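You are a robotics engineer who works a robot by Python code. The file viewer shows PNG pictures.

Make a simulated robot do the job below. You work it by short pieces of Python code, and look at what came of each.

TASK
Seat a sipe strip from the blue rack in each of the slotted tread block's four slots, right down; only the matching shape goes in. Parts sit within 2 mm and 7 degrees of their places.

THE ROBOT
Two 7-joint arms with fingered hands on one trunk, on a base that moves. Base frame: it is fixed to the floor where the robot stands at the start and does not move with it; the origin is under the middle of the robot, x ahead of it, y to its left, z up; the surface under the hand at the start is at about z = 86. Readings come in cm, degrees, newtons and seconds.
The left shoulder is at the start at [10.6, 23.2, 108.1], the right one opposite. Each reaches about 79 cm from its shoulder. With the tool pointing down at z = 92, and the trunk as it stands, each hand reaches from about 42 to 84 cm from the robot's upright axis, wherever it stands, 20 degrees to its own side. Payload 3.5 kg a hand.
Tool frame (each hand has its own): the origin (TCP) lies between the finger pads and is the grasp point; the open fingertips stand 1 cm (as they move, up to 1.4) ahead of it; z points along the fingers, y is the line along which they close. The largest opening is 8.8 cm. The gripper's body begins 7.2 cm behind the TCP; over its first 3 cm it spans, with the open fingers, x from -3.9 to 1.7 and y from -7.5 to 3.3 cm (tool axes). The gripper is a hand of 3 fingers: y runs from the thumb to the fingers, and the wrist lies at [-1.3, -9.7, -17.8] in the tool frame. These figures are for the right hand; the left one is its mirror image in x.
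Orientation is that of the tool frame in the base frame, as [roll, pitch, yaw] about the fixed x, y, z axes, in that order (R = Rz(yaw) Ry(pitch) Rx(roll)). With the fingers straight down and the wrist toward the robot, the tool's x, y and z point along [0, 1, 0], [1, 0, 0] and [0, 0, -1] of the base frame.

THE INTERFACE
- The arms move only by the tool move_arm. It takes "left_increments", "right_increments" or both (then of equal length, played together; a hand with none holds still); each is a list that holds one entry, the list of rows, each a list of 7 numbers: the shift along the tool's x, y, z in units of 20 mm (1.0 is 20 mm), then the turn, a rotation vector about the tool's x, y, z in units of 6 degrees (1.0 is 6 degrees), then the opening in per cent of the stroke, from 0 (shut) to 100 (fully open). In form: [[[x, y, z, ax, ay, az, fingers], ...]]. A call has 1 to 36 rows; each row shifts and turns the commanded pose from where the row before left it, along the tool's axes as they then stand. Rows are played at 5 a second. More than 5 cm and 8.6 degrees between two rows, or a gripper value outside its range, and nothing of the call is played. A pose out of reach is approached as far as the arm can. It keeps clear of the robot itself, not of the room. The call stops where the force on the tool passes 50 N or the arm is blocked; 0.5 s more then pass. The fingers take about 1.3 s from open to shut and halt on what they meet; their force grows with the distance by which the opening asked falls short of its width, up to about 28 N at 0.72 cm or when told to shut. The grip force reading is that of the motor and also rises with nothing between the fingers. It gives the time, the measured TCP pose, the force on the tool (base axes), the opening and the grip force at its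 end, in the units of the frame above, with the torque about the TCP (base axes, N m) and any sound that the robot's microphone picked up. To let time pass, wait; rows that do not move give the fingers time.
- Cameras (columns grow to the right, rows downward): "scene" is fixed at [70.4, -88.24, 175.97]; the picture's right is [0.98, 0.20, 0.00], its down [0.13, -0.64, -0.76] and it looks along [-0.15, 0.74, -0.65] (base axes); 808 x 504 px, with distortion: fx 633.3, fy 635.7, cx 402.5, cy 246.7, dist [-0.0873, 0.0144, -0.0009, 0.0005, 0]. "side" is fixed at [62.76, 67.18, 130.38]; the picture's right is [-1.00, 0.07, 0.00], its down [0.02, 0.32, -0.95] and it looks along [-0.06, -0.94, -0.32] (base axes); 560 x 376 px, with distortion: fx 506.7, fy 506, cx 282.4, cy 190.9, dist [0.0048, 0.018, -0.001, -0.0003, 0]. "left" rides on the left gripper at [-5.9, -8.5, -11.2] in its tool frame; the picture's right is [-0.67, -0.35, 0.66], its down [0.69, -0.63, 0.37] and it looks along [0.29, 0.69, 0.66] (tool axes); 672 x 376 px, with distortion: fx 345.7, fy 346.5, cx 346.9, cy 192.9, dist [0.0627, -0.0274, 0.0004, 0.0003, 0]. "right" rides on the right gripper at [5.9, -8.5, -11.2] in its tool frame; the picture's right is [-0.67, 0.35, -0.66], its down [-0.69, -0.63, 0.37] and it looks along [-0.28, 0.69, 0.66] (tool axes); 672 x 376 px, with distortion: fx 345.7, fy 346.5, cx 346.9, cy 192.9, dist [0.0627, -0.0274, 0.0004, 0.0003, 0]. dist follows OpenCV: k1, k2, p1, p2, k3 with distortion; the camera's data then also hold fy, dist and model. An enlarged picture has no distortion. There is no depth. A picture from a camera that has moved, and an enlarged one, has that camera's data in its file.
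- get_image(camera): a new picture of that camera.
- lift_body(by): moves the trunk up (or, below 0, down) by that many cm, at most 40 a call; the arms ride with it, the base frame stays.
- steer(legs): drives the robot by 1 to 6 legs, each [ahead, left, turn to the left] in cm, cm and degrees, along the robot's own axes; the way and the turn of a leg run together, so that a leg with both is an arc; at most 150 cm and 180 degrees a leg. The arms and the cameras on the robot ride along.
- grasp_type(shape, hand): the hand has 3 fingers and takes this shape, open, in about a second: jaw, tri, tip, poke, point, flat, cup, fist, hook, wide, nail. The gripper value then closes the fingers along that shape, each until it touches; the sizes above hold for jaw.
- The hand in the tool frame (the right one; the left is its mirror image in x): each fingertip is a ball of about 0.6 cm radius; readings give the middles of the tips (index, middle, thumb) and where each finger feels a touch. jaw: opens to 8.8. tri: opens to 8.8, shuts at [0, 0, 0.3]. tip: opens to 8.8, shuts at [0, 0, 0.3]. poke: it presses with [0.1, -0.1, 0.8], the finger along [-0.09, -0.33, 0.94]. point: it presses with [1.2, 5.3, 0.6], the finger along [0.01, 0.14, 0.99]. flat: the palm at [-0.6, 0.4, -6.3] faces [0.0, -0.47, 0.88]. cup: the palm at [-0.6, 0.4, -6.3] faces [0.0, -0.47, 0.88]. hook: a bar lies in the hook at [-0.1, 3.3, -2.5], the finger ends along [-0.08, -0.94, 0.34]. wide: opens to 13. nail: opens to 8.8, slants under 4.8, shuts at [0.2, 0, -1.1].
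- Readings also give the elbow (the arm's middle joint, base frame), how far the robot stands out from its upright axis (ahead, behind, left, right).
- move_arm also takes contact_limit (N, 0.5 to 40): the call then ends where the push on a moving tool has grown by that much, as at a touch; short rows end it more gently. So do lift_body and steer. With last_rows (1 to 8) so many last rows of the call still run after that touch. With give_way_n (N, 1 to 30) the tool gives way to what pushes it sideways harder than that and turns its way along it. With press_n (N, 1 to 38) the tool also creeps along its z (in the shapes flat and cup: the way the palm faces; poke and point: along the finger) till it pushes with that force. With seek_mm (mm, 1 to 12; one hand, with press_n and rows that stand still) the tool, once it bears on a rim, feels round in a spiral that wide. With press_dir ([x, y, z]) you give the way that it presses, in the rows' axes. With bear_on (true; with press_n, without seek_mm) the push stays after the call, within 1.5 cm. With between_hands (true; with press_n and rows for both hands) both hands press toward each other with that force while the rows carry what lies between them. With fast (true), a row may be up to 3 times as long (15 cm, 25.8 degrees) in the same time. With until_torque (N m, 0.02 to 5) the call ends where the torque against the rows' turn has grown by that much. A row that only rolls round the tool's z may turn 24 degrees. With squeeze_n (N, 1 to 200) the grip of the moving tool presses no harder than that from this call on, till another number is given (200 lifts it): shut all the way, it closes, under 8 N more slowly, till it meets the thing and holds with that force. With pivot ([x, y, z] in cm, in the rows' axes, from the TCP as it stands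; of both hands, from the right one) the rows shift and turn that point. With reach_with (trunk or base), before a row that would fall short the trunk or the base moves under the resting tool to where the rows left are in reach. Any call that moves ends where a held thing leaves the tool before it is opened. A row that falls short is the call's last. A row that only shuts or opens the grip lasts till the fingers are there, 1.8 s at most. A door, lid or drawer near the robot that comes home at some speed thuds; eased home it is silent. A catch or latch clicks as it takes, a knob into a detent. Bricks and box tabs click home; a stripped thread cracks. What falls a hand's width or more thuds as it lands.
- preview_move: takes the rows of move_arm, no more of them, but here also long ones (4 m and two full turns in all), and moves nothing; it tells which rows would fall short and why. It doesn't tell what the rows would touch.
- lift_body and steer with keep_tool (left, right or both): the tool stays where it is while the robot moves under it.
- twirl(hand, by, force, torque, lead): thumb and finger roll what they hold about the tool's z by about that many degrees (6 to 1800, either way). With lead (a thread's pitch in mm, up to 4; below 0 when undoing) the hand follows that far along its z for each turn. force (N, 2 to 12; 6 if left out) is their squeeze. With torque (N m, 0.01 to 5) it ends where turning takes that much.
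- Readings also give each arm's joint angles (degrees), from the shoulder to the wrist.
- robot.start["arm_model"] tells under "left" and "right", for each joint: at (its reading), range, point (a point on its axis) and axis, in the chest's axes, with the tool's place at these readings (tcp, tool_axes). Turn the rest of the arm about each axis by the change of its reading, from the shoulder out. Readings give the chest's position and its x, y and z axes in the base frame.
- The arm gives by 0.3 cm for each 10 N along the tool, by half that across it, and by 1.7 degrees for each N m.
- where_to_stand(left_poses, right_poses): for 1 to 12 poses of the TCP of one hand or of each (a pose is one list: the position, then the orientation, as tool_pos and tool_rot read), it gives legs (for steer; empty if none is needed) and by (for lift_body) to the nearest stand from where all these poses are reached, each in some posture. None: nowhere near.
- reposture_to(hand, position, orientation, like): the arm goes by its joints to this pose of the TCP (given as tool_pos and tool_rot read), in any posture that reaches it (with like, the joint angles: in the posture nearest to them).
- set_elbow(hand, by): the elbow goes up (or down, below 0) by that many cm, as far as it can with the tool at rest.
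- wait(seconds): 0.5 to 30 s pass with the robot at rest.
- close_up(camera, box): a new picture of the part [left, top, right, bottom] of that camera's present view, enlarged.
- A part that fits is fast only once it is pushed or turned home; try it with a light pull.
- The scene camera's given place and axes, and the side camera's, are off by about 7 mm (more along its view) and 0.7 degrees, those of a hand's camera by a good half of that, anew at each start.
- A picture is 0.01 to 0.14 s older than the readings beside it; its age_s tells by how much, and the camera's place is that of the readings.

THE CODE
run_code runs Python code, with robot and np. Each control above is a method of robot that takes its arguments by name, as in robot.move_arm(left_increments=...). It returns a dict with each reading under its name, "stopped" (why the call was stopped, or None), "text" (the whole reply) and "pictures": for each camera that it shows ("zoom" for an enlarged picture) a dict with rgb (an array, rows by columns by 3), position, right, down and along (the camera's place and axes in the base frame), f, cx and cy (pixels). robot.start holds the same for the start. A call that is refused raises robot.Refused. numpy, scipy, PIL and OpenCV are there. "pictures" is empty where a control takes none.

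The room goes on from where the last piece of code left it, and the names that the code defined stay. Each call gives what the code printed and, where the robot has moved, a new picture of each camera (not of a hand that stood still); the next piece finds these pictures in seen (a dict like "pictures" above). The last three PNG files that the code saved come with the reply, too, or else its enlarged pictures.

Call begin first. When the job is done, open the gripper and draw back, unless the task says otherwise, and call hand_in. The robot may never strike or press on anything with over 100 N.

Request:
begin()

```text
The code runs in /workdir/runs/start0.
clock: 0.0
left_tool_pos: [55.14, 14.79, 113.82]
left_tool_rot: [-179.9, 0.0, 90.0]
left_wrist_force: [0.7, 0.6, 0.3]
left_ft_torque: [-0.01, 0.03, -0.02]
left_grip_width: 8.77
left_grasp_force: 0.0
left_shape: jaw
left_fingertips: [[-0.57, 4.92, 0.12], [0.93, 5.01, 0.28], [0.01, -4.96, 0.13]]
left_joint angles: [115.5, 63.9, -57.1, 99.1, 122.0, -119.9, 100.8]
left_elbow: [33.48, 39.34, 119.63]
right_tool_pos: [42.54, -19.38, 118.11]
right_tool_rot: [-179.8, 0.0, 90.0]
right_wrist_force: [-0.7, 0.4, -0.1]
right_ft_torque: [-0.03, 0.0, 0.0]
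right_grip_width: 8.73
right_grasp_force: 0.1
right_shape: jaw
right_fingertips: [[0.53, 4.99, 0.25], [-0.83, 4.99, 0.29], [-0.03, -5.05, 0.11]]
right_joint angles: [134.8, 84.0, -66.3, 117.6, -119.4, 121.0, -155.5]
right_elbow: [23.72, -45.33, 124.2]
trunk travel left (down, up): [-15.0, 30.5]
robot x, y, heading: [-0.19, -0.12, -0.0]
stands out: [61.6, 23.4, 46.2, 51.6]
chest position: [4.68, -0.03, 106.72]
chest axes: [[0.9694, 0.0001, -0.2455], [0.0, 1.0, 0.0002], [0.2455, -0.0002, 0.9694]]
at 0 s; pictures: scene, right, left, side
```

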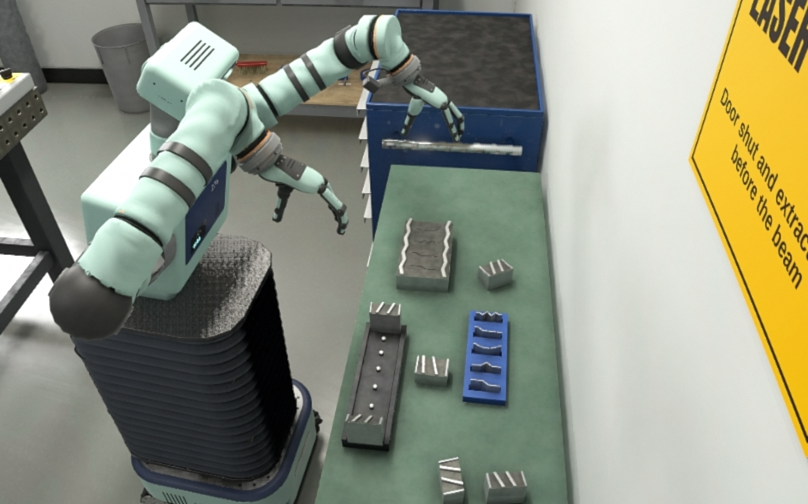

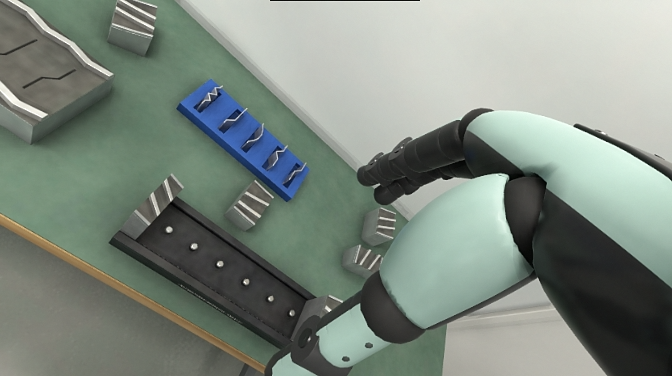

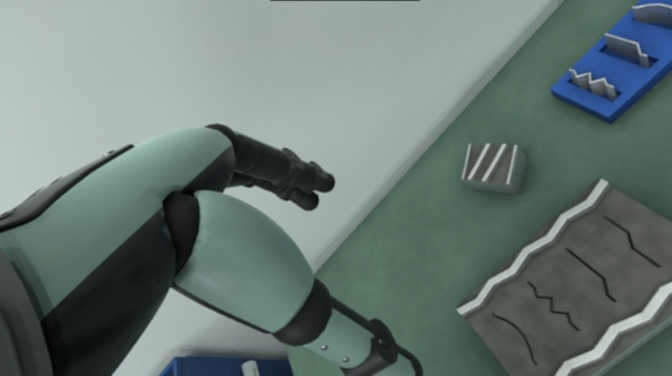

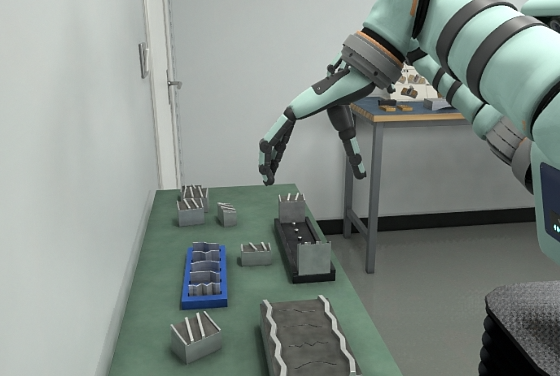

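```python
import numpy as np, cv2, json
from PIL import Image
print(robot.start.keys())
for k,v in robot.start['pictures'].items():
    print(k,{a:(b if a!='rgb' else b.shape) for a,b in v.items()})
print(robot.start['arm_model'])
r1=robot.close_up(camera='scene',box=[380,200,540,300])
r2=robot.close_up(camera='scene',box=[410,305,570,410])
r3=robot.close_up(camera='right',box=[160,70,320,210])
for i,r in enumerate([r1,r2,r3]):
    p=r['pictures']['zoom']
    print({a:(b if a!='rgb' else b.shape) for a,b in p.items()})
    Image.fromarray(p['rgb']).save(f'z{i}.png')
```

```text
dict_keys(['stopped', 'text', 'clock', 'left_tool_pos', 'left_tool_rot', 'left_wrist_force', 'left_ft_torque', 'left_grip_width', 'left_grasp_force', 'left_shape', 'left_fingertips', 'left_joint angles', 'left_elbow', 'right_tool_pos', 'right_tool_rot', 'right_wrist_force', 'right_ft_torque', 'right_grip_width', 'right_grasp_force', 'right_shape', 'right_fingertips', 'right_joint angles', 'right_elbow', 'trunk travel left (down, up)', 'robot x, y, heading', 'stands out', 'chest position', 'chest axes', 'pictures', 'arm_model'])
scene {'position': array([ 70.4 , -88.24, 175.97]), 'right': array([0.9802, 0.1978, 0.    ]), 'down': array([ 0.1291, -0.6397, -0.7577]), 'along': array([-0.1498,  0.7427, -0.6526]), 'f': 633.3, 'cx': 402.5, 'cy': 246.7, 'fy': 635.7, 'dist': array([-0.0873,  0.0144, -0.0009,  0.0005,  0.    ]), 'model': 'radial', 'age_s': 0.045, 'rgb': (504, 808, 3)}
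right {'position': array([ 34.09, -13.42, 129.33]), 'right': array([ 0.3489, -0.6697,  0.6556]), 'down': array([-0.6303, -0.6854, -0.3648]), 'along': array([ 0.6936, -0.2859, -0.6612]), 'f': 345.7, 'cx': 346.9, 'cy': 192.9, 'fy': 346.5, 'dist': array([ 0.0627, -0.0274,  0.0004,  0.0003,  0.    ]), 'model': 'radial', 'age_s': 0.016, 'rgb': (376, 672, 3)}
left {'position': array([ 46.82,   8.9 , 125.03]), 'right': array([-0.3481, -0.6703, -0.6554]), 'down': array([-0.6293,  0.6853, -0.3665]), 'along': array([ 0.6948,  0.2849, -0.6604]), 'f': 345.7, 'cx': 346.9, 'cy': 192.9, 'fy': 346.5, 'dist': array([ 0.0627, -0.0274,  0.0004,  0.0003,  0.    ]), 'model': 'radial', 'age_s': 0.033, 'rgb': (376, 672, 3)}
side {'position': array([ 62.76,  67.18, 130.38]), 'right': array([-0.9978,  0.0662,  0.    ]), 'down': array([ 0.0215,  0.324 , -0.9458]), 'along': array([-0.0626, -0.9437, -0.3247]), 'f': 506.7, 'cx': 282.4, 'cy': 190.9, 'fy': 506.0, 'dist': array([ 0.0048,  0.018 , -0.001 , -0.0003,  0.    ]), 'model': 'radial', 'age_s': 0.064, 'rgb': (376, 560, 3)}
{'left': {'at': [115.51, 63.89, -57.1, 99.09, 122.0, -119.87, 100.83], 'range': [[-66.0, 170.0], [-23.0, 147.0], [-147.0, 147.0], [2.0, 144.0], [-164.0, 164.0], [-164.0, 164.0], [-172.0, 172.0]], 'point': [[3.58, 17.33, 0.04], [5.36, 23.22, 2.77], [10.94, 28.72, 7.28], [24.85, 39.31, 19.4], [28.72, 32.83, 25.33], [32.88, 16.13, 34.37], [37.17, 16.13, 30.94]], 'axis': [[0.0011, -0.9554, -0.2953], [-0.4339, -0.2665, 0.8606], [-0.6171, -0.6081, -0.4994], [0.7209, -0.1824, -0.6686], [-0.2141, 0.8589, -0.4652], [-0.9219, 0.1619, -0.352], [-0.781, 0.0, 0.6245]], 'slides': [False, False, False, False, False, False, False], 'tcp': [46.67, 14.86, 19.55], 'tool_axes': [[-0.0006, 1.0, -0.0008], [0.9688, 0.0008, 0.2479], [0.2479, -0.0006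, -0.9688]]}, 'right': {'at': [134.82, 83.99, -66.29, 117.61, -119.44, 120.98, -155.55], 'range': [[-66.0, 170.0], [-23.0, 147.0], [-147.0, 147.0], [2.0, 144.0], [-164.0, 164.0], [-164.0, 164.0], [-172.0, 172.0]], 'point': [[3.57, -17.28, 0.05], [4.97, -23.01, 3.3], [7.48, -30.2, 8.16], [14.22, -45.23, 21.63], [16.69, -38.19, 27.65], [19.55, -20.61, 35.44], [23.84, -20.61, 32.0]], 'axis': [[-0.0012, -0.9553, 0.2957], [0.7075, -0.2098, -0.6749], [0.2773, -0.7959, 0.5381], [-0.9091, -0.0362, 0.415], [0.1469, 0.9043, 0.4008], [0.1666, 0.7884, -0.5921], [0.7806, 0.0001, -0.625]], 'slides': [False, False, False, False, False, False, False], 'tcp': [33.33, -19.34, 20.61], 'tool_axes': [[0.0002, 1.0, 0.0003], [0.969, -0.0003, 0.2472], [0.2472, 0.0003, -0.969]]}}
{'position': array([ 70.4 , -88.24, 175.97]), 'right': array([0.9802, 0.1978, 0.    ]), 'down': array([ 0.1291, -0.6397, -0.7577]), 'along': array([-0.1498,  0.7427, -0.6526]), 'f': 3184.2, 'cx': 113.3, 'cy': 236.3, 'age_s': 0.045, 'rgb': (507, 808, 3)}
{'position': array([ 70.4 , -88.24, 175.97]), 'right': array([0.9802, 0.1978, 0.    ]), 'down': array([ 0.1291, -0.6397, -0.7577]), 'along': array([-0.1498,  0.7427, -0.6526]), 'f': 3008.4, 'cx': -16.5, 'cy': -276.1, 'age_s': 0.045, 'rgb': (507, 808, 3)}
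{'position': array([ 34.09, -13.42, 129.33]), 'right': array([ 0.3489, -0.6697,  0.6556]), 'down': array([-0.6303, -0.6854, -0.3648]), 'along': array([ 0.6936, -0.2859, -0.6612]), 'f': 940.5, 'cx': 622.6, 'cy': 331.1, 'age_s': 0.016, 'rgb': (378, 672, 3)}
at 0 s; pictures: z0.png, z1.png, z2.png
```

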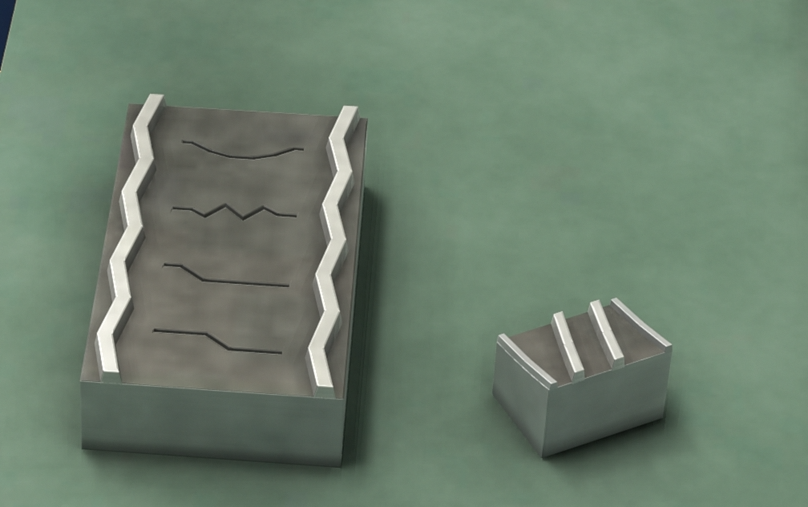

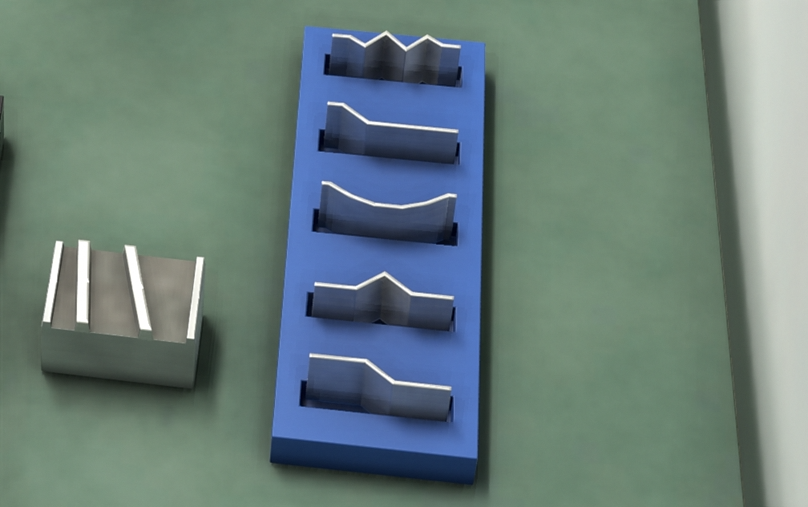

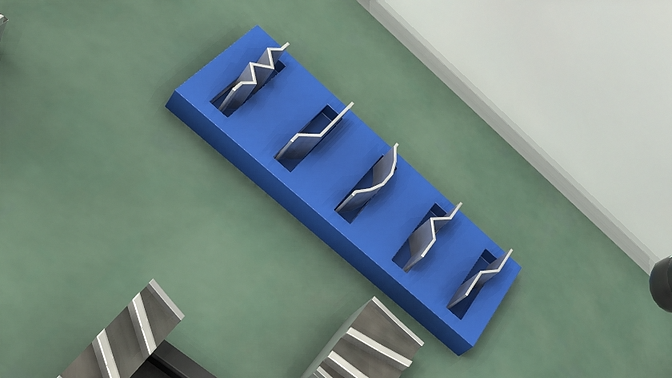

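```python
from scipy.spatial.transform import Rotation as Rot
def ray(p,u,v):
    if 'dist' in p and p.get('dist') is not None:
        K=np.array([[p['f'],0,p['cx']],[0,p.get('fy',p['f']),p['cy']],[0,0,1]])
        x,y=cv2.undistortPoints(np.array([[[u,v]]],float),K,np.array(p['dist'],float))[0,0]
    else:
        x=(u-p['cx'])/p['f'];y=(v-p['cy'])/p['f']
    d=np.array(p['right'])*x+np.array(p['down'])*y+np.array(p['along'])
    return np.array(p['position'],float),d/np.linalg.norm(d)
def onz(p,u,v,z):
    o,d=ray(p,u,v);return o+d*(z-o[2])/d[2]
def tri(obs):
    A=np.zeros((3,3));b=np.zeros(3);rs=[]
    for p,u,v in obs:
        o,d=ray(p,u,v);M=np.eye(3)-np.outer(d,d);A+=M;b+=M@o;rs.append((o,M))
    X=np.linalg.solve(A,b)
    return X,[round(float(np.linalg.norm(M@(X-o))),3) for o,M in rs]
np.set_printoptions(precision=3,suppress=True,linewidth=160)
Z0,Z1,Z2=[r['pictures']['zoom'] for r in (r1,r2,r3)]
S=robot.start['pictures']
print('rack')
for a,b in [((333,35),(235,89)),((460,46),(289,44)),((328,103),(297,134)),((458,130),(352,103)),((322,182),(353,194)),((456,196),(397,144)),((310,355),(474,275)),((451,388),(512,250)),((304,27),(175,90)),((485,42),(258,25)),((272,436),(473,344)),((477,457),(521,268))]:
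    print(tri([(Z1,*a),(Z2,*b)]))
print('block')
for a,b in [((183,142),(535,364)),((303,149),(494,315)),((173,208),(578,330)),((296,216),(529,282)),((164,265),(614,300)),((288,286),(567,250)),((154,330),(659,266)),((281,353),(605,216))]:
    print(tri([(Z0,*a),(S['left'],*b)]))
print(onz(Z0,82,449,86),onz(Z0,341,466,86),onz(Z1,271,462,86),onz(Z1,475,484,86))
r4=robot.close_up(camera='side',box=[160,230,260,320])
r5=robot.close_up(camera='left',box=[450,170,672,376])
for i,r in enumerate([r4,r5]):
    Image.fromarray(r['pictures']['zoom']['rgb']).save(f'z{i}.png')
```

```text
rack
(array([67.763, -5.573, 89.658]), [0.056, 0.056])
(array([72.672, -5.284, 89.715]), [0.012, 0.012])
(array([68.074, -9.225, 89.925]), [0.227, 0.227])
(array([72.947, -9.623, 89.666]), [0.01, 0.01])
(array([ 68.201, -13.155,  89.655]), [0.054, 0.054])
(array([ 73.155, -12.856,  89.655]), [0.042, 0.042])
(array([ 69.053, -21.07 ,  90.2  ]), [0.605, 0.605])
(array([ 73.674, -21.722,  89.732]), [0.017, 0.017])
(array([66.519, -3.635, 87.856]), [0.061, 0.061])
(array([73.679, -3.223, 88.007]), [0.014, 0.014])
(array([ 67.792, -23.601,  87.961]), [0.092, 0.092])
(array([ 74.855, -23.199,  88.026]), [0.006, 0.006])
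block
(array([52.647, 16.434, 90.023]), [0.318, 0.318])
(array([57.595, 16.8  , 90.09 ]), [0.126, 0.126])
(array([53.003, 12.014, 90.013]), [0.281, 0.281])
(array([58.033, 12.383, 90.108]), [0.175, 0.175])
(array([53.328,  8.456, 89.958]), [0.313, 0.313])
(array([58.37 ,  8.146, 89.946]), [0.167, 0.167])
(array([53.618,  4.504, 89.916]), [0.26, 0.26])
(array([58.742,  4.067, 90.003]), [0.174, 0.174])
[51.105  1.066 86.   ] [61.445  2.168 86.   ] [ 67.776 -23.361  86.   ] [ 74.979 -22.856  86.   ]
at 0 s; pictures: z0.png, z1.png
```

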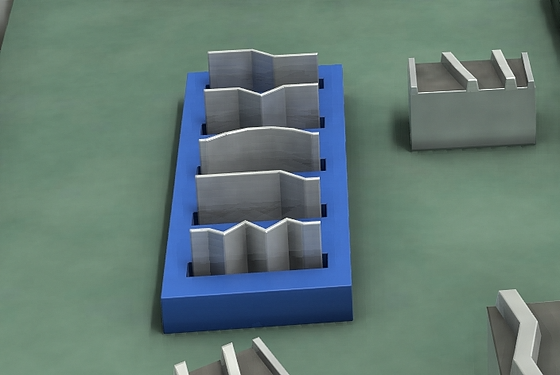

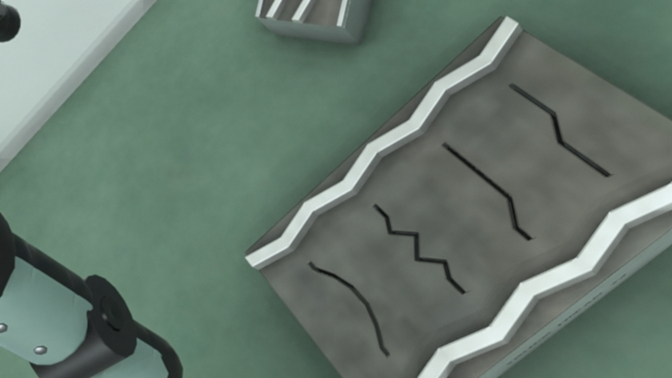

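```python
last=dict(robot.start)
def upd(r):
    global last
    for k,v in r.items():
        if k not in('pictures',): last[k]=v
    return r
def pose(h,r=None):
    r=r or last
    return np.array(r[h+'_tool_pos'],float),Rot.from_euler('xyz',r[h+'_tool_rot'],degrees=True).as_matrix()
def Rz(a): return Rot.from_euler('z',a,degrees=True).as_matrix()
def Rx(a): return Rot.from_euler('x',a,degrees=True).as_matrix()
def Ry(a): return Rot.from_euler('y',a,degrees=True).as_matrix()
RD=np.array([[0,1,0],[1,0,0],[0,0,-1.]])
def rows_between(p0,R0,p1,R1,g,step=2.0,astep=6.0,nmin=1):
    rv=Rot.from_matrix(R0.T@R1).as_rotvec()
    n=max(nmin,int(np.ceil(np.linalg.norm(p1-p0)/step-1e-9)),int(np.ceil(np.degrees(np.linalg.norm(rv))/astep-1e-9)))
    rows=[];R=R0.copy();dR=Rot.from_rotvec(rv/n).as_matrix()
    for i in range(n):
        d=R.T@((p1-p0)/n)/2.0
        rows.append([*map(float,d),*map(float,np.degrees(rv/n)/6),float(g)])
        R=R@dR
    return rows
def eul(R): return [float(a) for a in Rot.from_matrix(R).as_euler('xyz',degrees=True)]
p,R=pose('right')
for tgt in ([70.3,-5.4,89],[71.3,-21.4,89],[55.1,16.3,91],[56.2,4.3,91],[71.3,-21.4,97],[55.1,16.3,97]):
    rows=rows_between(p,R,np.array(tgt,float),Rz(94)@RD,100,step=4,astep=8)
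    print(tgt,robot.preview_move(right_increments=[rows])['text'])
print(robot.where_to_stand(right_poses=[[*t,*eul(Rz(94)@RD)] for t in ([70.3,-5.4,89],[71.3,-21.4,89],[55.1,16.3,91],[56.2,4.3,91],[71.3,-21.4,97],[55.1,16.3,97])]))
print(onz(S['scene'],372,250,86),onz(S['scene'],325,470,86),onz(S['scene'],550,250,86),onz(S['scene'],570,480,86))
print(onz(S['scene'],305,410,30),onz(S['scene'],318,430,10))
```

```text
[70.3, -5.4, 89] right hand would fall short: row 5, 6, 7, 8, 9, 10, 11, 12 (row 5: joint 7 at its end (1 is at the shoulder); short by 2.1 cm and 5.0 degrees; the last pose is in reach with the trunk moved by -10.0 cm; with reach_with the robot looks for a place from which the rows are in reach)
right fingertips at the last pose, as now bent (base frame): [[69.4, -0.5, 89.1], [70.8, -0.3, 89.0], [70.6, -10.4, 89.2]]
[71.3, -21.4, 89] right hand would fall short: row 4, 5, 6, 7, 8, 9, 10, 11, 12 (row 4: joint 7 at its end (1 is at the shoulder); short by 2.0 cm and 5.0 degrees; the last pose is in reach with the trunk moved by -10.0 cm; with reach_with the robot looks for a place from which the rows are in reach)
right fingertips at the last pose, as now bent (base frame): [[70.4, -16.5, 89.1], [71.8, -16.3, 89.0], [71.6, -26.4, 89.2]]
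[55.1, 16.3, 91] right hand would fall short: row 8, 9, 10, 11, 12 (row 8: joint 7 at its end (1 is at the shoulder); short by 2.1 cm and 5.0 degrees; another posture of the arm reaches the last pose; with reach_with the robot looks for a place from which the rows are in reach)
right fingertips at the last pose, as now bent (base frame): [[54.2, 21.2, 91.1], [55.6, 21.4, 91.0], [55.4, 11.3, 91.2]]
[56.2, 4.3, 91] right hand would fall short: row 7, 8, 9, 10, 11, 12 (row 7: joint 7 at its end (1 is at the shoulder); short by 2.5 cm and 6.0 degrees; another posture of the arm reaches the last pose; with reach_with the robot looks for a place from which the rows are in reach)
right fingertips at the last pose, as now bent (base frame): [[55.3, 9.2, 91.1], [56.7, 9.3, 91.0], [56.5, -0.7, 91.2]]
[71.3, -21.4, 97] right hand would fall short: row 4, 5, 6, 7, 8, 9, 10, 11, 12 (row 4: joint 7 at its end (1 is at the shoulder); short by 2.7 cm and 7.0 degrees; no clear posture reaches the last pose from here; it does with the base 10.0 cm ahead and 0.0 to the left; it does with the tool turned by [2.0, -30.0, 0.0] degrees about the base axes; with reach_with the robot looks for a place from which the rows are in reach)
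right fingertips at the last pose, as now bent (base frame): [[70.4, -16.5, 97.1], [71.8, -16.4, 97.0], [71.6, -26.4, 97.2]]
[55.1, 16.3, 97] right hand would fall short: row 7, 8, 9, 10, 11, 12 (row 7: joint 7 at its end (1 is at the shoulder); short by 0.5 cm and 1.0 degrees; another posture of the arm reaches the last pose; with reach_with the robot looks for a place from which the rows are in reach)
right fingertips at the last pose, as now bent (base frame): [[54.2, 21.2, 97.1], [55.6, 21.3, 97.0], [55.4, 11.3, 97.2]]
{'stopped': None, 'text': 'legs: [[15.0, 0.0, 0.0]]\nby: -10.0', 'legs': [[15.0, 0.0, 0.0]], 'by': -10.0, 'pictures': {}}
[43.493 11.777 86.   ] [ 48.41  -40.399  86.   ] [81.387 19.409 86.   ] [ 86.016 -34.729  86.   ]
[24.22   5.672 30.   ] [23.969 12.448 10.   ]
at 0 s; pictures: scene, side
```

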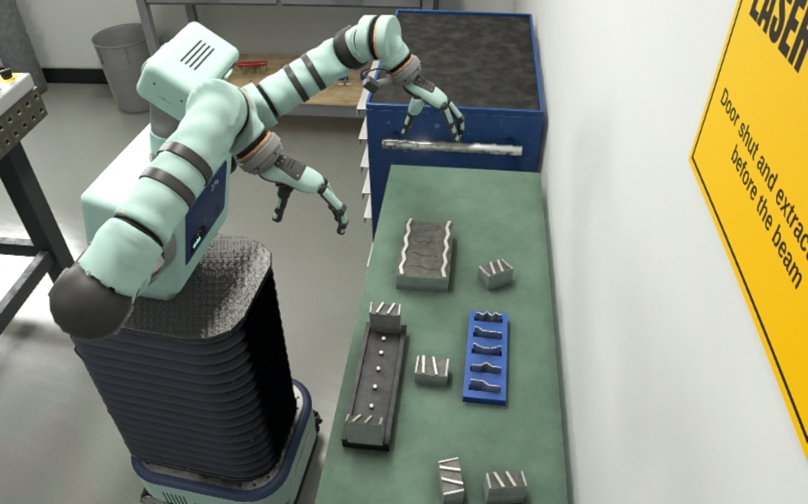

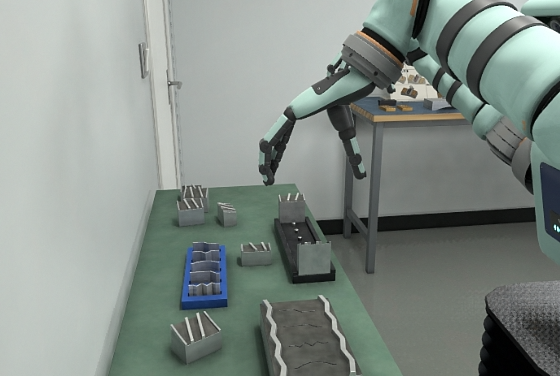

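```python
from scipy.optimize import least_squares
AM=robot.start['arm_model']
def fk(h,q,cp=None,cA=None,full=False):
    m=AM[h];T=np.eye(4);pts=[]
    for i in range(7):
        a=np.array(m['axis'][i]);a=a/np.linalg.norm(a);pt=np.array(m['point'][i])
        pts.append(T[:3,:3]@pt+T[:3,3])
        Ri=Rot.from_rotvec(a*np.radians(q[i]-m['at'][i])).as_matrix()
        Ti=np.eye(4);Ti[:3,:3]=Ri;Ti[:3,3]=pt-Ri@pt
        T=T@Ti
    p=T[:3,:3]@np.array(m['tcp'])+T[:3,3];R=T[:3,:3]@np.array(m['tool_axes']).T
    cp=np.array(last['chest position']) if cp is None else cp
    cA=np.array(last['chest axes']).T if cA is None else cA
    if full: return cp+cA@p,cA@R,[cp+cA@x for x in pts]
    return cp+cA@p,cA@R
print(fk('right',last['right_joint angles']))
def ik(h,p,R,q0,cp=None,cA=None,w=0.02):
    rg=np.array(AM[h]['range']);mid=rg.mean(1);half=(rg[:,1]-rg[:,0])/2
    def f(q):
        a,B=fk(h,q,cp,cA)
        return np.r_[a-p,20*Rot.from_matrix(B@R.T).as_rotvec(),w*((q-mid)/half)**3*5]
    s=least_squares(f,np.clip(q0,rg[:,0]+1,rg[:,1]-1),bounds=(rg[:,0],rg[:,1]),max_nfev=80)
    return s.x,np.linalg.norm(s.fun[:6]),np.min(np.minimum(s.x-rg[:,0],rg[:,1]-s.x))
rng=np.random.default_rng(0)
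cp0=np.array(last['chest position'])
import time;t=time.time()
for off in ([12,0,0],[12,8,0]):
  for tgt in ([70.8,-13,92],[55.6,10,92]):
    sols=[]
    for k in range(14):
        rg=np.array(AM['right']['range'])
        q,e,m=ik('right',np.array(tgt,float),Rz(94)@RD,rng.uniform(rg[:,0],rg[:,1]),cp=cp0+off)
        if e<0.1 and not any(np.abs(q-s).max()<15 for s in sols):
            sols.append(q);print(off,tgt,q.round(0),round(m),fk('right',q,cp0+off,full=True)[2][3].round(0))
print(time.time()-t)
```

```text
(array([ 42.043, -19.376, 118.494]), array([[ 0.001,  1.   ,  0.   ],
       [ 1.   , -0.001,  0.001],
       [ 0.001,  0.   , -1.   ]]))
[12, 0, 0] [70.8, -13, 92] [ 99.  57. -77.  75. -74.  80.  95.] 69 [ 49. -38. 111.]
[12, 0, 0] [70.8, -13, 92] [ 126.   -9.  128.   74.  -27. -133.  -80.] 14 [ 48.  -8. 114.]
[12, 0, 0] [70.8, -13, 92] [ 131.   47. -139.   74. -156.  -65.  -78.] 8 [ 48. -31. 122.]
[12, 0, 0] [70.8, -13, 92] [  77.   43.  -33.   74.  132. -110.  -17.] 32 [ 49. -36. 100.]
[12, 0, 0] [55.6, 10, 92] [ 87.  28. -53.  99. 110. -86.  15.] 45 [ 52. -26. 101.]
[12, 0, 0] [55.6, 10, 92] [ 133.   35. -111.  100.  -42.   30.  135.] 36 [ 49. -24. 123.]
[12, 0, 0] [55.6, 10, 92] [ 65. -11. -12.  98. 156. 155.  84.] 8 [ 43. -12.  88.]
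[12, 0, 0] [55.6, 10, 92] [  90.   29.  -56.   99. -116.   82.  147.] 25 [ 52. -27. 103.]
[12, 8, 0] [70.8, -13, 92] [ 94.  64. -74.  73. -76.  89.  84.] 71 [ 46. -34. 110.]
[12, 8, 0] [70.8, -13, 92] [  74.   52.  -32.   72.  140. -115.  -23.] 24 [ 47. -32. 101.]
[12, 8, 0] [70.8, -13, 92] [123.   1. 127.  72.  47. 136.  -7.] 20 [ 50.  -5. 114.]
[12, 8, 0] [70.8, -13, 92] [ 128.   56. -138.   72. -160.  -73.  -79.] 4 [ 47. -28. 121.]
[12, 8, 0] [55.6, 10, 92] [ 61.   2. -11. 108. 162. 164.  79.] 0 [ 45. -11.  87.]
[12, 8, 0] [55.6, 10, 92] [ 89.  46. -59. 110. 118. -75.   7.] 34 [ 50. -27. 105.]
[12, 8, 0] [55.6, 10, 92] [  88.   46.  -58.  110. -105.   76.  145.] 27 [ 50. -27. 105.]
[12, 8, 0] [55.6, 10, 92] [116.  52. -94. 110. -72.  45. 144.] 28 [ 49. -26. 117.]
[12, 8, 0] [55.6, 10, 92] [ 151.   35. -140.  109. -141.  -30.  -92.] 7 [ 44. -15. 130.]
17.49627923965454
at 0 s; pictures: none, as the robot has not moved
```

```python
q0=np.array(last['right_joint angles'])
for tgt in ([45,-18,116],[50,-20,114],[50,-25,116]):
  for seed in ([116,52,-94,110,-72,45,144],[87,28,-53,99,110,-86,15]):
    q,e,m=ik('right',np.array(tgt,float),Rz(94)@RD,np.array(seed,float))
    print(tgt,q.round(0),e,m)
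    P=np.array([fk('right',q0+(q-q0)*s)[0] for s in np.linspace(0,1,21)])
    print('  min',P.min(0).round(0),'max',P.max(0).round(0))
p,R=pose('left')
rows=rows_between(p,R,np.array([48,36,114.]),R,100,step=3)
print(robot.preview_move(left_increments=[rows])['text'])
```

```text
[45, -18, 116] [118.  78. -64.  93. -74. 107. 106.] 0.00011129621334540529 51.34902511318582
  min [ 42. -19. 116.] max [ 48. -16. 119.]
[45, -18, 116] [  95.   67.  -27.   96.  164. -121.   16.] 1.757870485413014 8.714664545550477e-10
  min [ 33. -19. 115.] max [ 59.  -1. 149.]
[50, -20, 114] [117.  75. -70.  82. -76. 110.  95.] 0.00013004555008484691 52.951556993683496
  min [ 42. -20. 114.] max [ 51. -16. 119.]
[50, -20, 114] [  95.   64.  -29.   84.  164. -128.   10.] 1.14491282265436 2.162693135687732e-09
  min [ 35. -20. 114.] max [ 64.  -1. 150.]
[50, -25, 116] [120.  78. -73.  75. -79. 120.  84.] 0.00022969787178300641 44.35702833661989
  min [ 42. -25. 116.] max [ 51. -18. 119.]
[50, -25, 116] [  93.   70.  -27.   83.  164. -129.    6.] 3.21292931109127 1.947626060427865e-09
  min [ 36. -24. 115.] max [ 64.  -3. 151.]
every row is in reach
left fingertips at the last pose, as now bent (base frame): [[52.8, 35.5, 114.0], [52.9, 36.9, 113.9], [42.9, 36.0, 114.1]]
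at 0 s; pictures: scene, side
```

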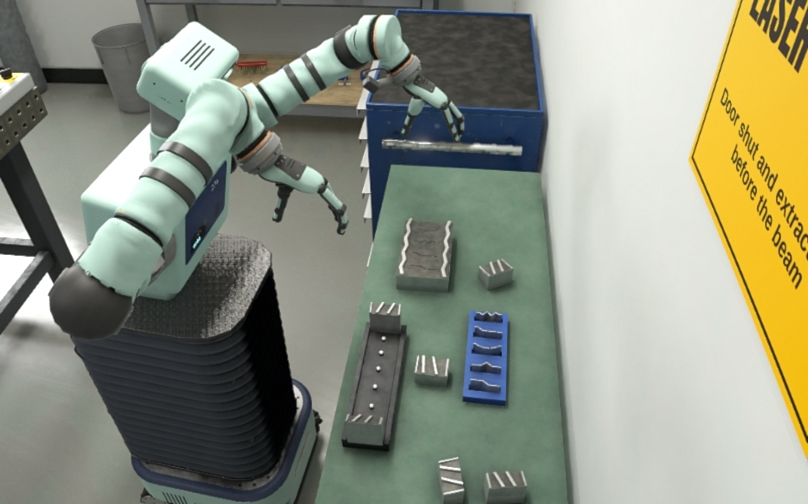

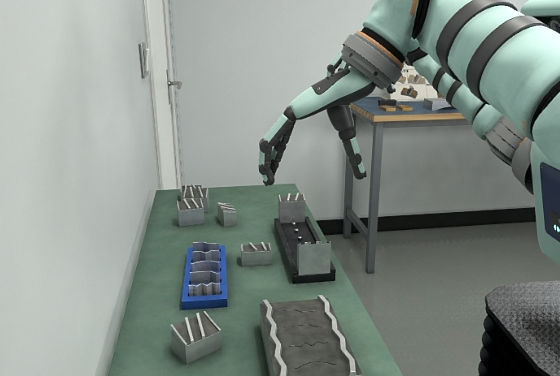

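```python
def show(r,h='right'):
    print('stop',r['stopped'],'| pos',r[h+'_tool_pos'],'rot',r[h+'_tool_rot'],'F',r[h+'_wrist_force'],'T',r[h+'_ft_torque'],'w',r[h+'_grip_width'],'gf',r[h+'_grasp_force'],'q',r[h+'_joint angles'])
r=upd(robot.move_arm(left_increments=[rows]));show(r,'left')
r=upd(robot.reposture_to(hand='right',position=[45,-18,116],orientation=eul(Rz(94)@RD),like=[118,78,-64,93,-74,107,106]));print(r['text'])
```

```text
stop None | pos [47.83, 36.1, 114.35] rot [-179.9, 0.0, 90.1] F [-0.1, -0.7, 0.7] T [-0.02, -0.01, -0.02] w 8.77 gf 0.2 q [97.9, 102.5, -44.6, 107.6, 131.2, -106.9, 68.5]
clock: 6.7
left_tool_pos: [47.84, 36.07, 114.36]
left_tool_rot: [-179.9, 0.0, 90.0]
left_wrist_force: [0.8, 0.4, 0.3]
left_ft_torque: [0.01, -0.04, -0.05]
left_grip_width: 8.77
left_grasp_force: 0.1
left_shape: jaw
left_fingertips: [[-0.57, 4.92, 0.12], [0.93, 5.01, 0.28], [0.01, -4.96, 0.13]]
left_joint angles: [97.7, 102.6, -44.7, 107.7, 131.1, -106.7, 68.4]
left_elbow: [17.29, 50.94, 117.67]
right_tool_pos: [45.06, -18.13, 115.73]
right_tool_rot: [-179.8, -0.2, -176.1]
right_wrist_force: [-0.2, 0.5, 0.0]
right_ft_torque: [0.0, -0.03, 0.01]
right_grip_width: 8.74
right_grasp_force: 0.1
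right_shape: jaw
right_fingertips: [[0.53, 4.99, 0.25], [-0.83, 4.99, 0.29], [-0.03, -5.05, 0.11]]
right_joint angles: [116.1, 78.4, -61.7, 93.3, -75.1, 108.1, 106.4]
right_elbow: [28.21, -44.69, 119.86]
trunk travel left (down, up): [-15.0, 30.5]
robot x, y, heading: [-0.19, -0.12, -0.0]
stands out: [54.3, 23.4, 58.1, 51.4]
chest position: [4.62, 0.08, 106.75]
chest axes: [[0.9698, -0.0001, -0.2438], [0.0, 1.0, -0.0003], [0.2438, 0.0003, 0.9698]]
at 7 s; pictures: scene, right, left, side
```

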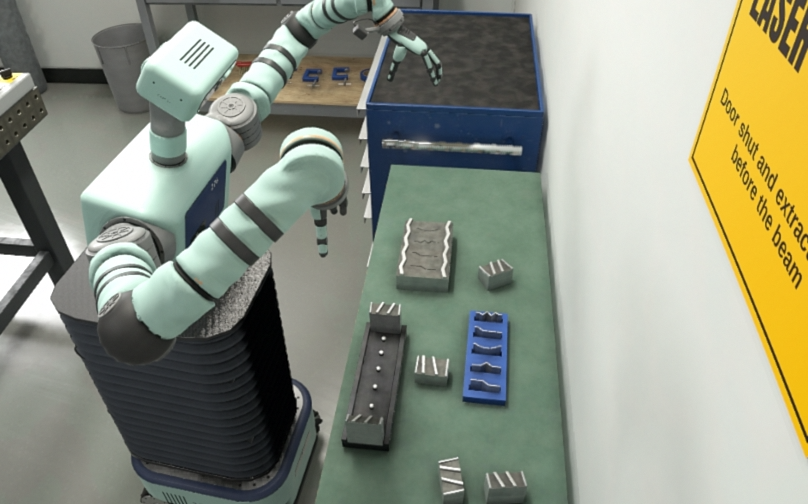

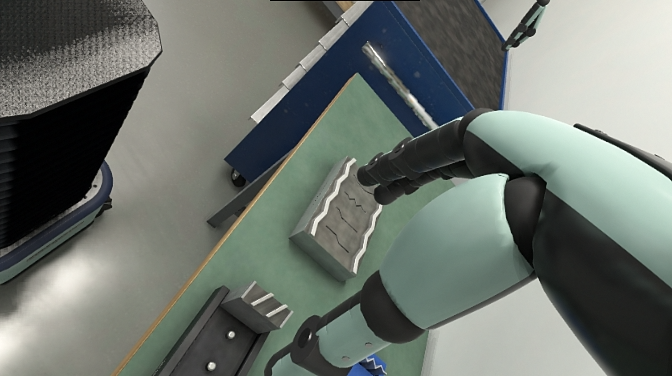

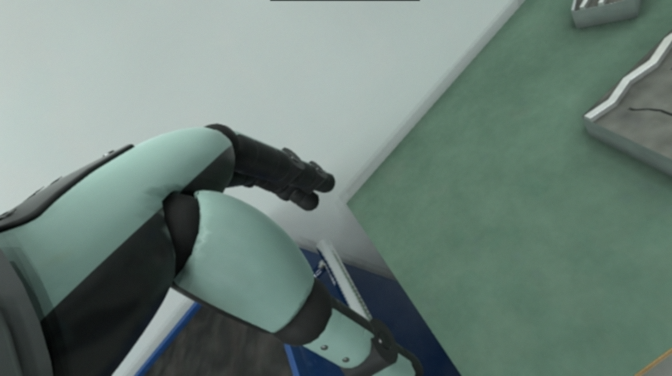

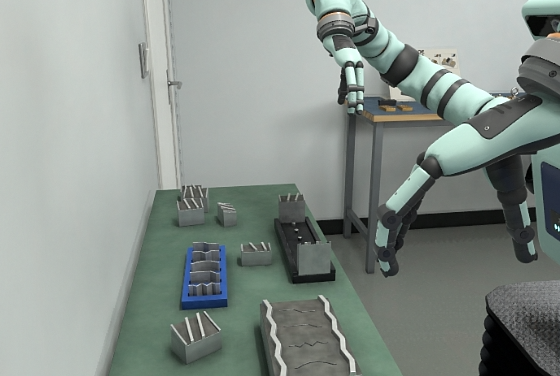

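```python
def go(h,p1,R1=None,g=None,step=2.0,astep=6.0,nmin=1,hold=0,quiet=False,**kw):
    p0,R0=pose(h)
    R1=R0 if R1 is None else R1
    if g is None: g=G[h]
    G[h]=g
    rows=rows_between(p0,R0,np.array(p1,float),R1,g,step,astep,nmin)+[[0,0,0,0,0,0,float(g)]]*hold
    r=upd(robot.move_arm(**{h+'_increments':[rows]},**kw))
    if not quiet: show(r,h)
    return r
G={'left':100,'right':100}
r=go('left',[37,38,114])
r=upd(robot.steer(legs=[[11,0,0]]));print(r['text'])
```

```text
stop None | pos [37.11, 37.99, 113.81] rot [-179.9, 0.0, 90.0] F [-0.5, -0.8, -0.3] T [0.0, 0.01, 0.01] w 8.77 gf 0.0 q [97.4, 127.9, -45.2, 122.5, 143.0, -96.9, 58.6]
clock: 10.4
left_tool_pos: [48.22, 37.99, 113.83]
left_tool_rot: [-179.9, 0.0, 90.1]
left_wrist_force: [-0.3, -0.5, -0.4]
left_ft_torque: [0.0, -0.01, -0.02]
left_grip_width: 8.77
left_grasp_force: 0.0
left_shape: jaw
left_fingertips: [[-0.57, 4.92, 0.12], [0.93, 5.01, 0.28], [0.01, -4.96, 0.13]]
left_joint angles: [97.4, 128.0, -45.0, 122.5, 143.2, -97.1, 58.7]
left_elbow: [15.42, 50.64, 118.95]
right_tool_pos: [56.17, -18.01, 115.95]
right_tool_rot: [-179.8, -0.1, -176.0]
right_wrist_force: [0.6, -0.3, 0.4]
right_ft_torque: [-0.01, 0.0, 0.03]
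right_grip_width: 8.74
right_grasp_force: 0.2
right_shape: jaw
right_fingertips: [[0.53, 4.99, 0.25], [-0.83, 4.99, 0.29], [-0.03, -5.05, 0.11]]
right_joint angles: [116.3, 78.3, -61.7, 93.2, -75.2, 108.1, 106.4]
right_elbow: [39.01, -44.87, 120.08]
trunk travel left (down, up): [-15.1, 30.4]
robot x, y, heading: [11.29, -0.24, -0.0]
stands out: [52.3, 23.7, 58.3, 51.3]
chest position: [15.83, -0.03, 106.83]
chest axes: [[0.97, 0.0, -0.2432], [-0.0001, 1.0, -0.0004], [0.2432, 0.0004, 0.97]]
at 10 s; pictures: scene, right, left, side
```

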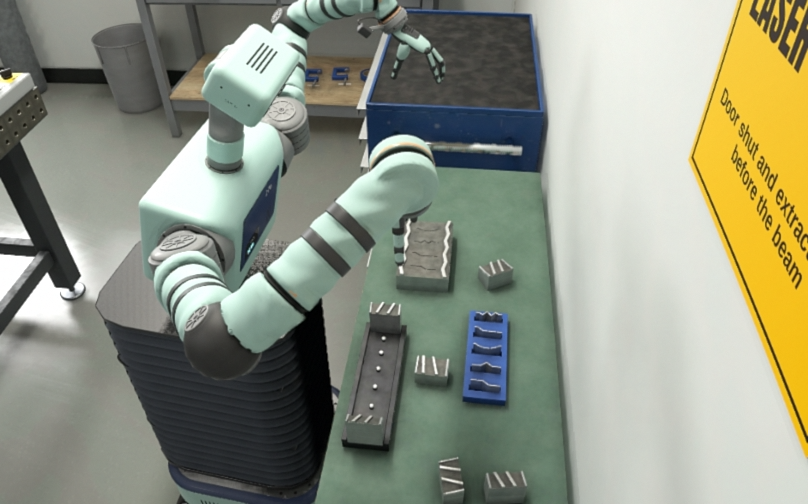

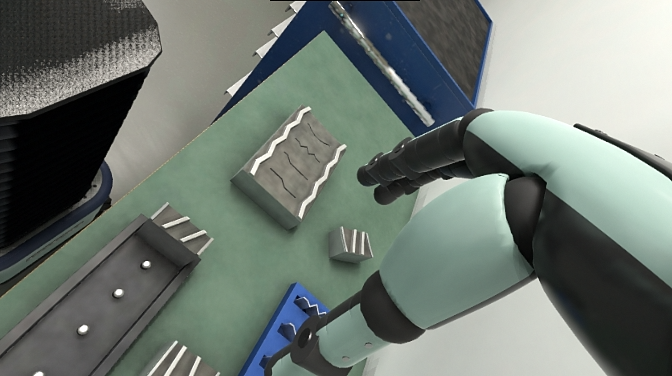

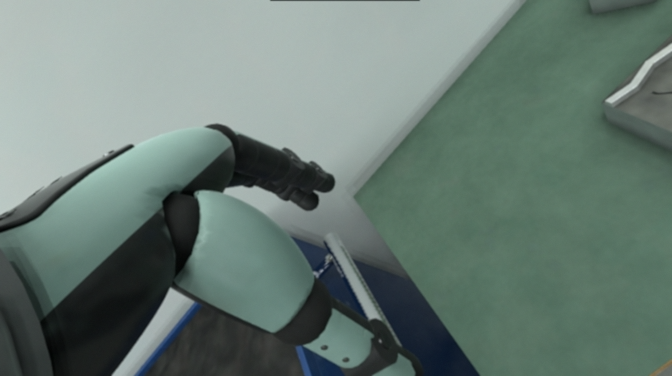

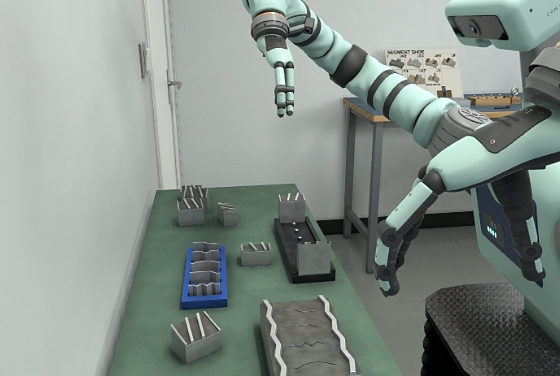

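```python
p,R=pose('right')
for tgt in ([70.3,-5.4,89],[71.3,-21.4,89],[55.1,16.3,91],[56.2,4.3,91],[71.3,-21.4,97],[55.1,16.3,97]):
    rows=rows_between(p,R,np.array(tgt,float),Rz(94)@RD,100,step=4,astep=8)
    print(tgt,robot.preview_move(right_increments=[rows])['text'].split('\n')[0])
r=go('right',[58,0,102],Rz(95)@RD,step=2.5)
print(r['right_elbow'],r['chest position'])
```

```text
[70.3, -5.4, 89] every row is in reach
[71.3, -21.4, 89] every row is in reach
[55.1, 16.3, 91] every row is in reach
[56.2, 4.3, 91] every row is in reach
[71.3, -21.4, 97] every row is in reach
[55.1, 16.3, 97] every row is in reach
stop None | pos [58.0, 0.15, 102.08] rot [-179.9, 0.0, -175.0] F [-0.3, 0.0, 0.1] T [-0.01, 0.02, 0.0] w 8.74 gf 0.0 q [107.5, 52.9, -65.9, 100.0, -83.3, 77.3, 133.8]
[48.56, -35.51, 114.85] [15.8, -0.02, 106.79]
at 13 s; pictures: scene, right, side
```

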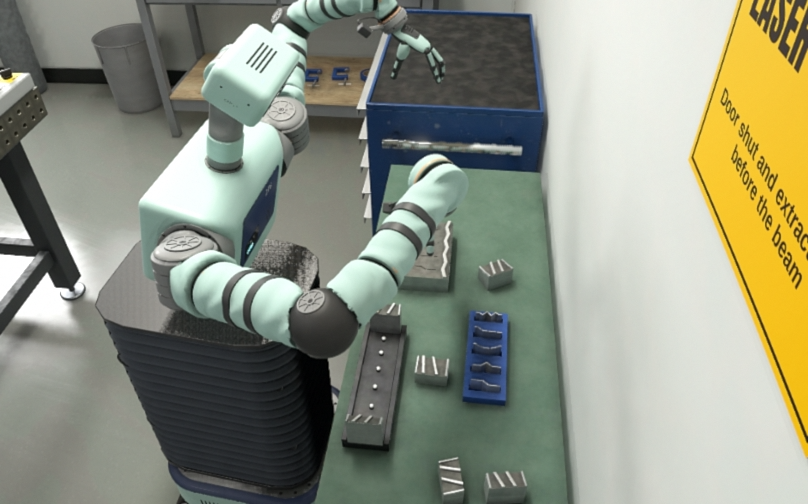

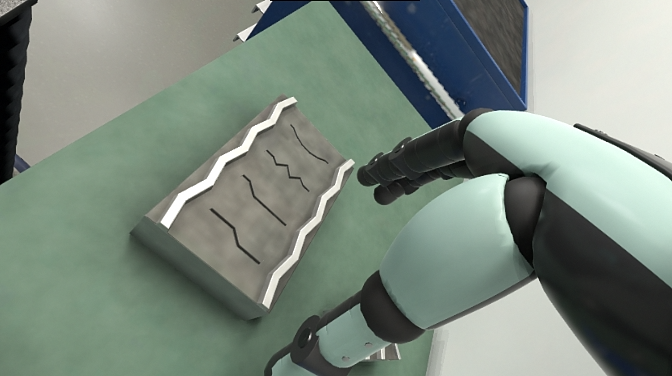

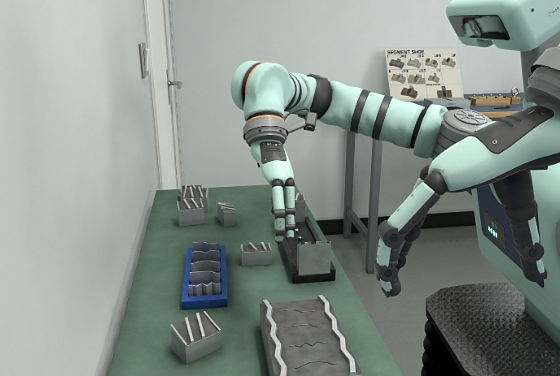

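```python
def proj(p,X):
    X=np.atleast_2d(np.array(X,float))-np.array(p['position'])
    x=X@np.array(p['right']);y=X@np.array(p['down']);z=X@np.array(p['along'])
    x=x/z;y=y/z
    if p.get('dist') is not None:
        k1,k2,p1,p2,k3=p['dist'];r2=x*x+y*y;s=1+k1*r2+k2*r2**2+k3*r2**3
        x,y=x*s+2*p1*x*y+p2*(r2+2*x*x),y*s+p1*(r2+2*y*y)+2*p2*x*y
    return np.c_[p['cx']+p['f']*x,p['cy']+p.get('fy',p['f'])*y]
SZ={'right':(672,376),'left':(672,376),'side':(560,376),'scene':(808,504)}
def snap(cam):
    r=robot.get_image(camera=cam);return r['pictures'][cam]
def zoom(cam,pts,p=None,margin=8,minw=112):
    p=p or snap(cam)
    uv=proj(p,pts);lo=uv.min(0)-margin;hi=uv.max(0)+margin;W,H=SZ[cam]
    c=(lo+hi)/2;w=max(hi[0]-lo[0],(hi[1]-lo[1])*W/H,minw);w=min(w,W);h=w*H/W
    c=np.clip(c,[w/2,h/2],[W-w/2,H-h/2])
    r=robot.close_up(camera=cam,box=[int(round(v)) for v in (c[0]-w/2,c[1]-h/2,c[0]+w/2,c[1]+h/2)])
    z=r['pictures']['zoom'];z['cam']=cam
    if cam in('left','right'): z['tool']=pose(cam)
    return z
def save(p,name):
    Image.fromarray(p['rgb'] if isinstance(p,dict) else p).save(name+'.png')
BL=np.array([[52,17.5,90],[58,17.5,90],[53,3.5,90],[59.3,3.5,90]])
views=[]
def addview():
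    p=snap('right');z=zoom('right',BL,p);p['tool']=pose('right');views.append((p,z));return z
z=addview();save(z,'v0')
print(robot.get_image(camera='right').keys())
for i,(t,Rr) in enumerate([([59,8,99],Rz(95)@RD),([58,10,104],Rz(60)@RD)]):
    go('right',t,Rr);save(addview(),f'v{i+1}')
for p,z in views:
    tp,tR=p['tool'];print(tR.T@(p['position']-tp),tR.T@p['right'],tR.T@p['down'],tR.T@p['along'],z['f'],z['position']-p['position'])
```

```text
dict_keys(['stopped', 'text', 'taken', 'pictures'])
stop None | pos [59.11, 8.05, 99.02] rot [-179.8, -0.1, -175.0] F [-1.1, -0.3, 0.0] T [0.01, -0.01, 0.0] w 8.74 gf 0.1 q [108.8, 39.0, -69.3, 90.2, -87.3, 72.7, 137.9]
stop None | pos [58.04, 9.89, 103.94] rot [179.7, -0.2, 150.1] F [0.0, 0.5, -0.6] T [0.01, -0.01, -0.02] w 8.77 gf 0.1 q [97.6, 25.4, -41.0, 98.9, -142.7, 107.8, 172.4]
[  5.816  -8.555 -11.175] [-0.669  0.349 -0.656] [-0.686 -0.629  0.364] [-0.286  0.694  0.661] 761.2 [0. 0. 0.]
[  5.789  -8.609 -11.22 ] [-0.67   0.349 -0.655] [-0.685 -0.631  0.365] [-0.286  0.693  0.662] 529.6 [0. 0. 0.]
[  5.848  -8.495 -11.264] [-0.67   0.349 -0.656] [-0.686 -0.629  0.366] [-0.284  0.695  0.66 ] 505.8 [0. 0. 0.]
at 17 s; pictures: scene, right, side, v0.png, v1.png, v2.png
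```

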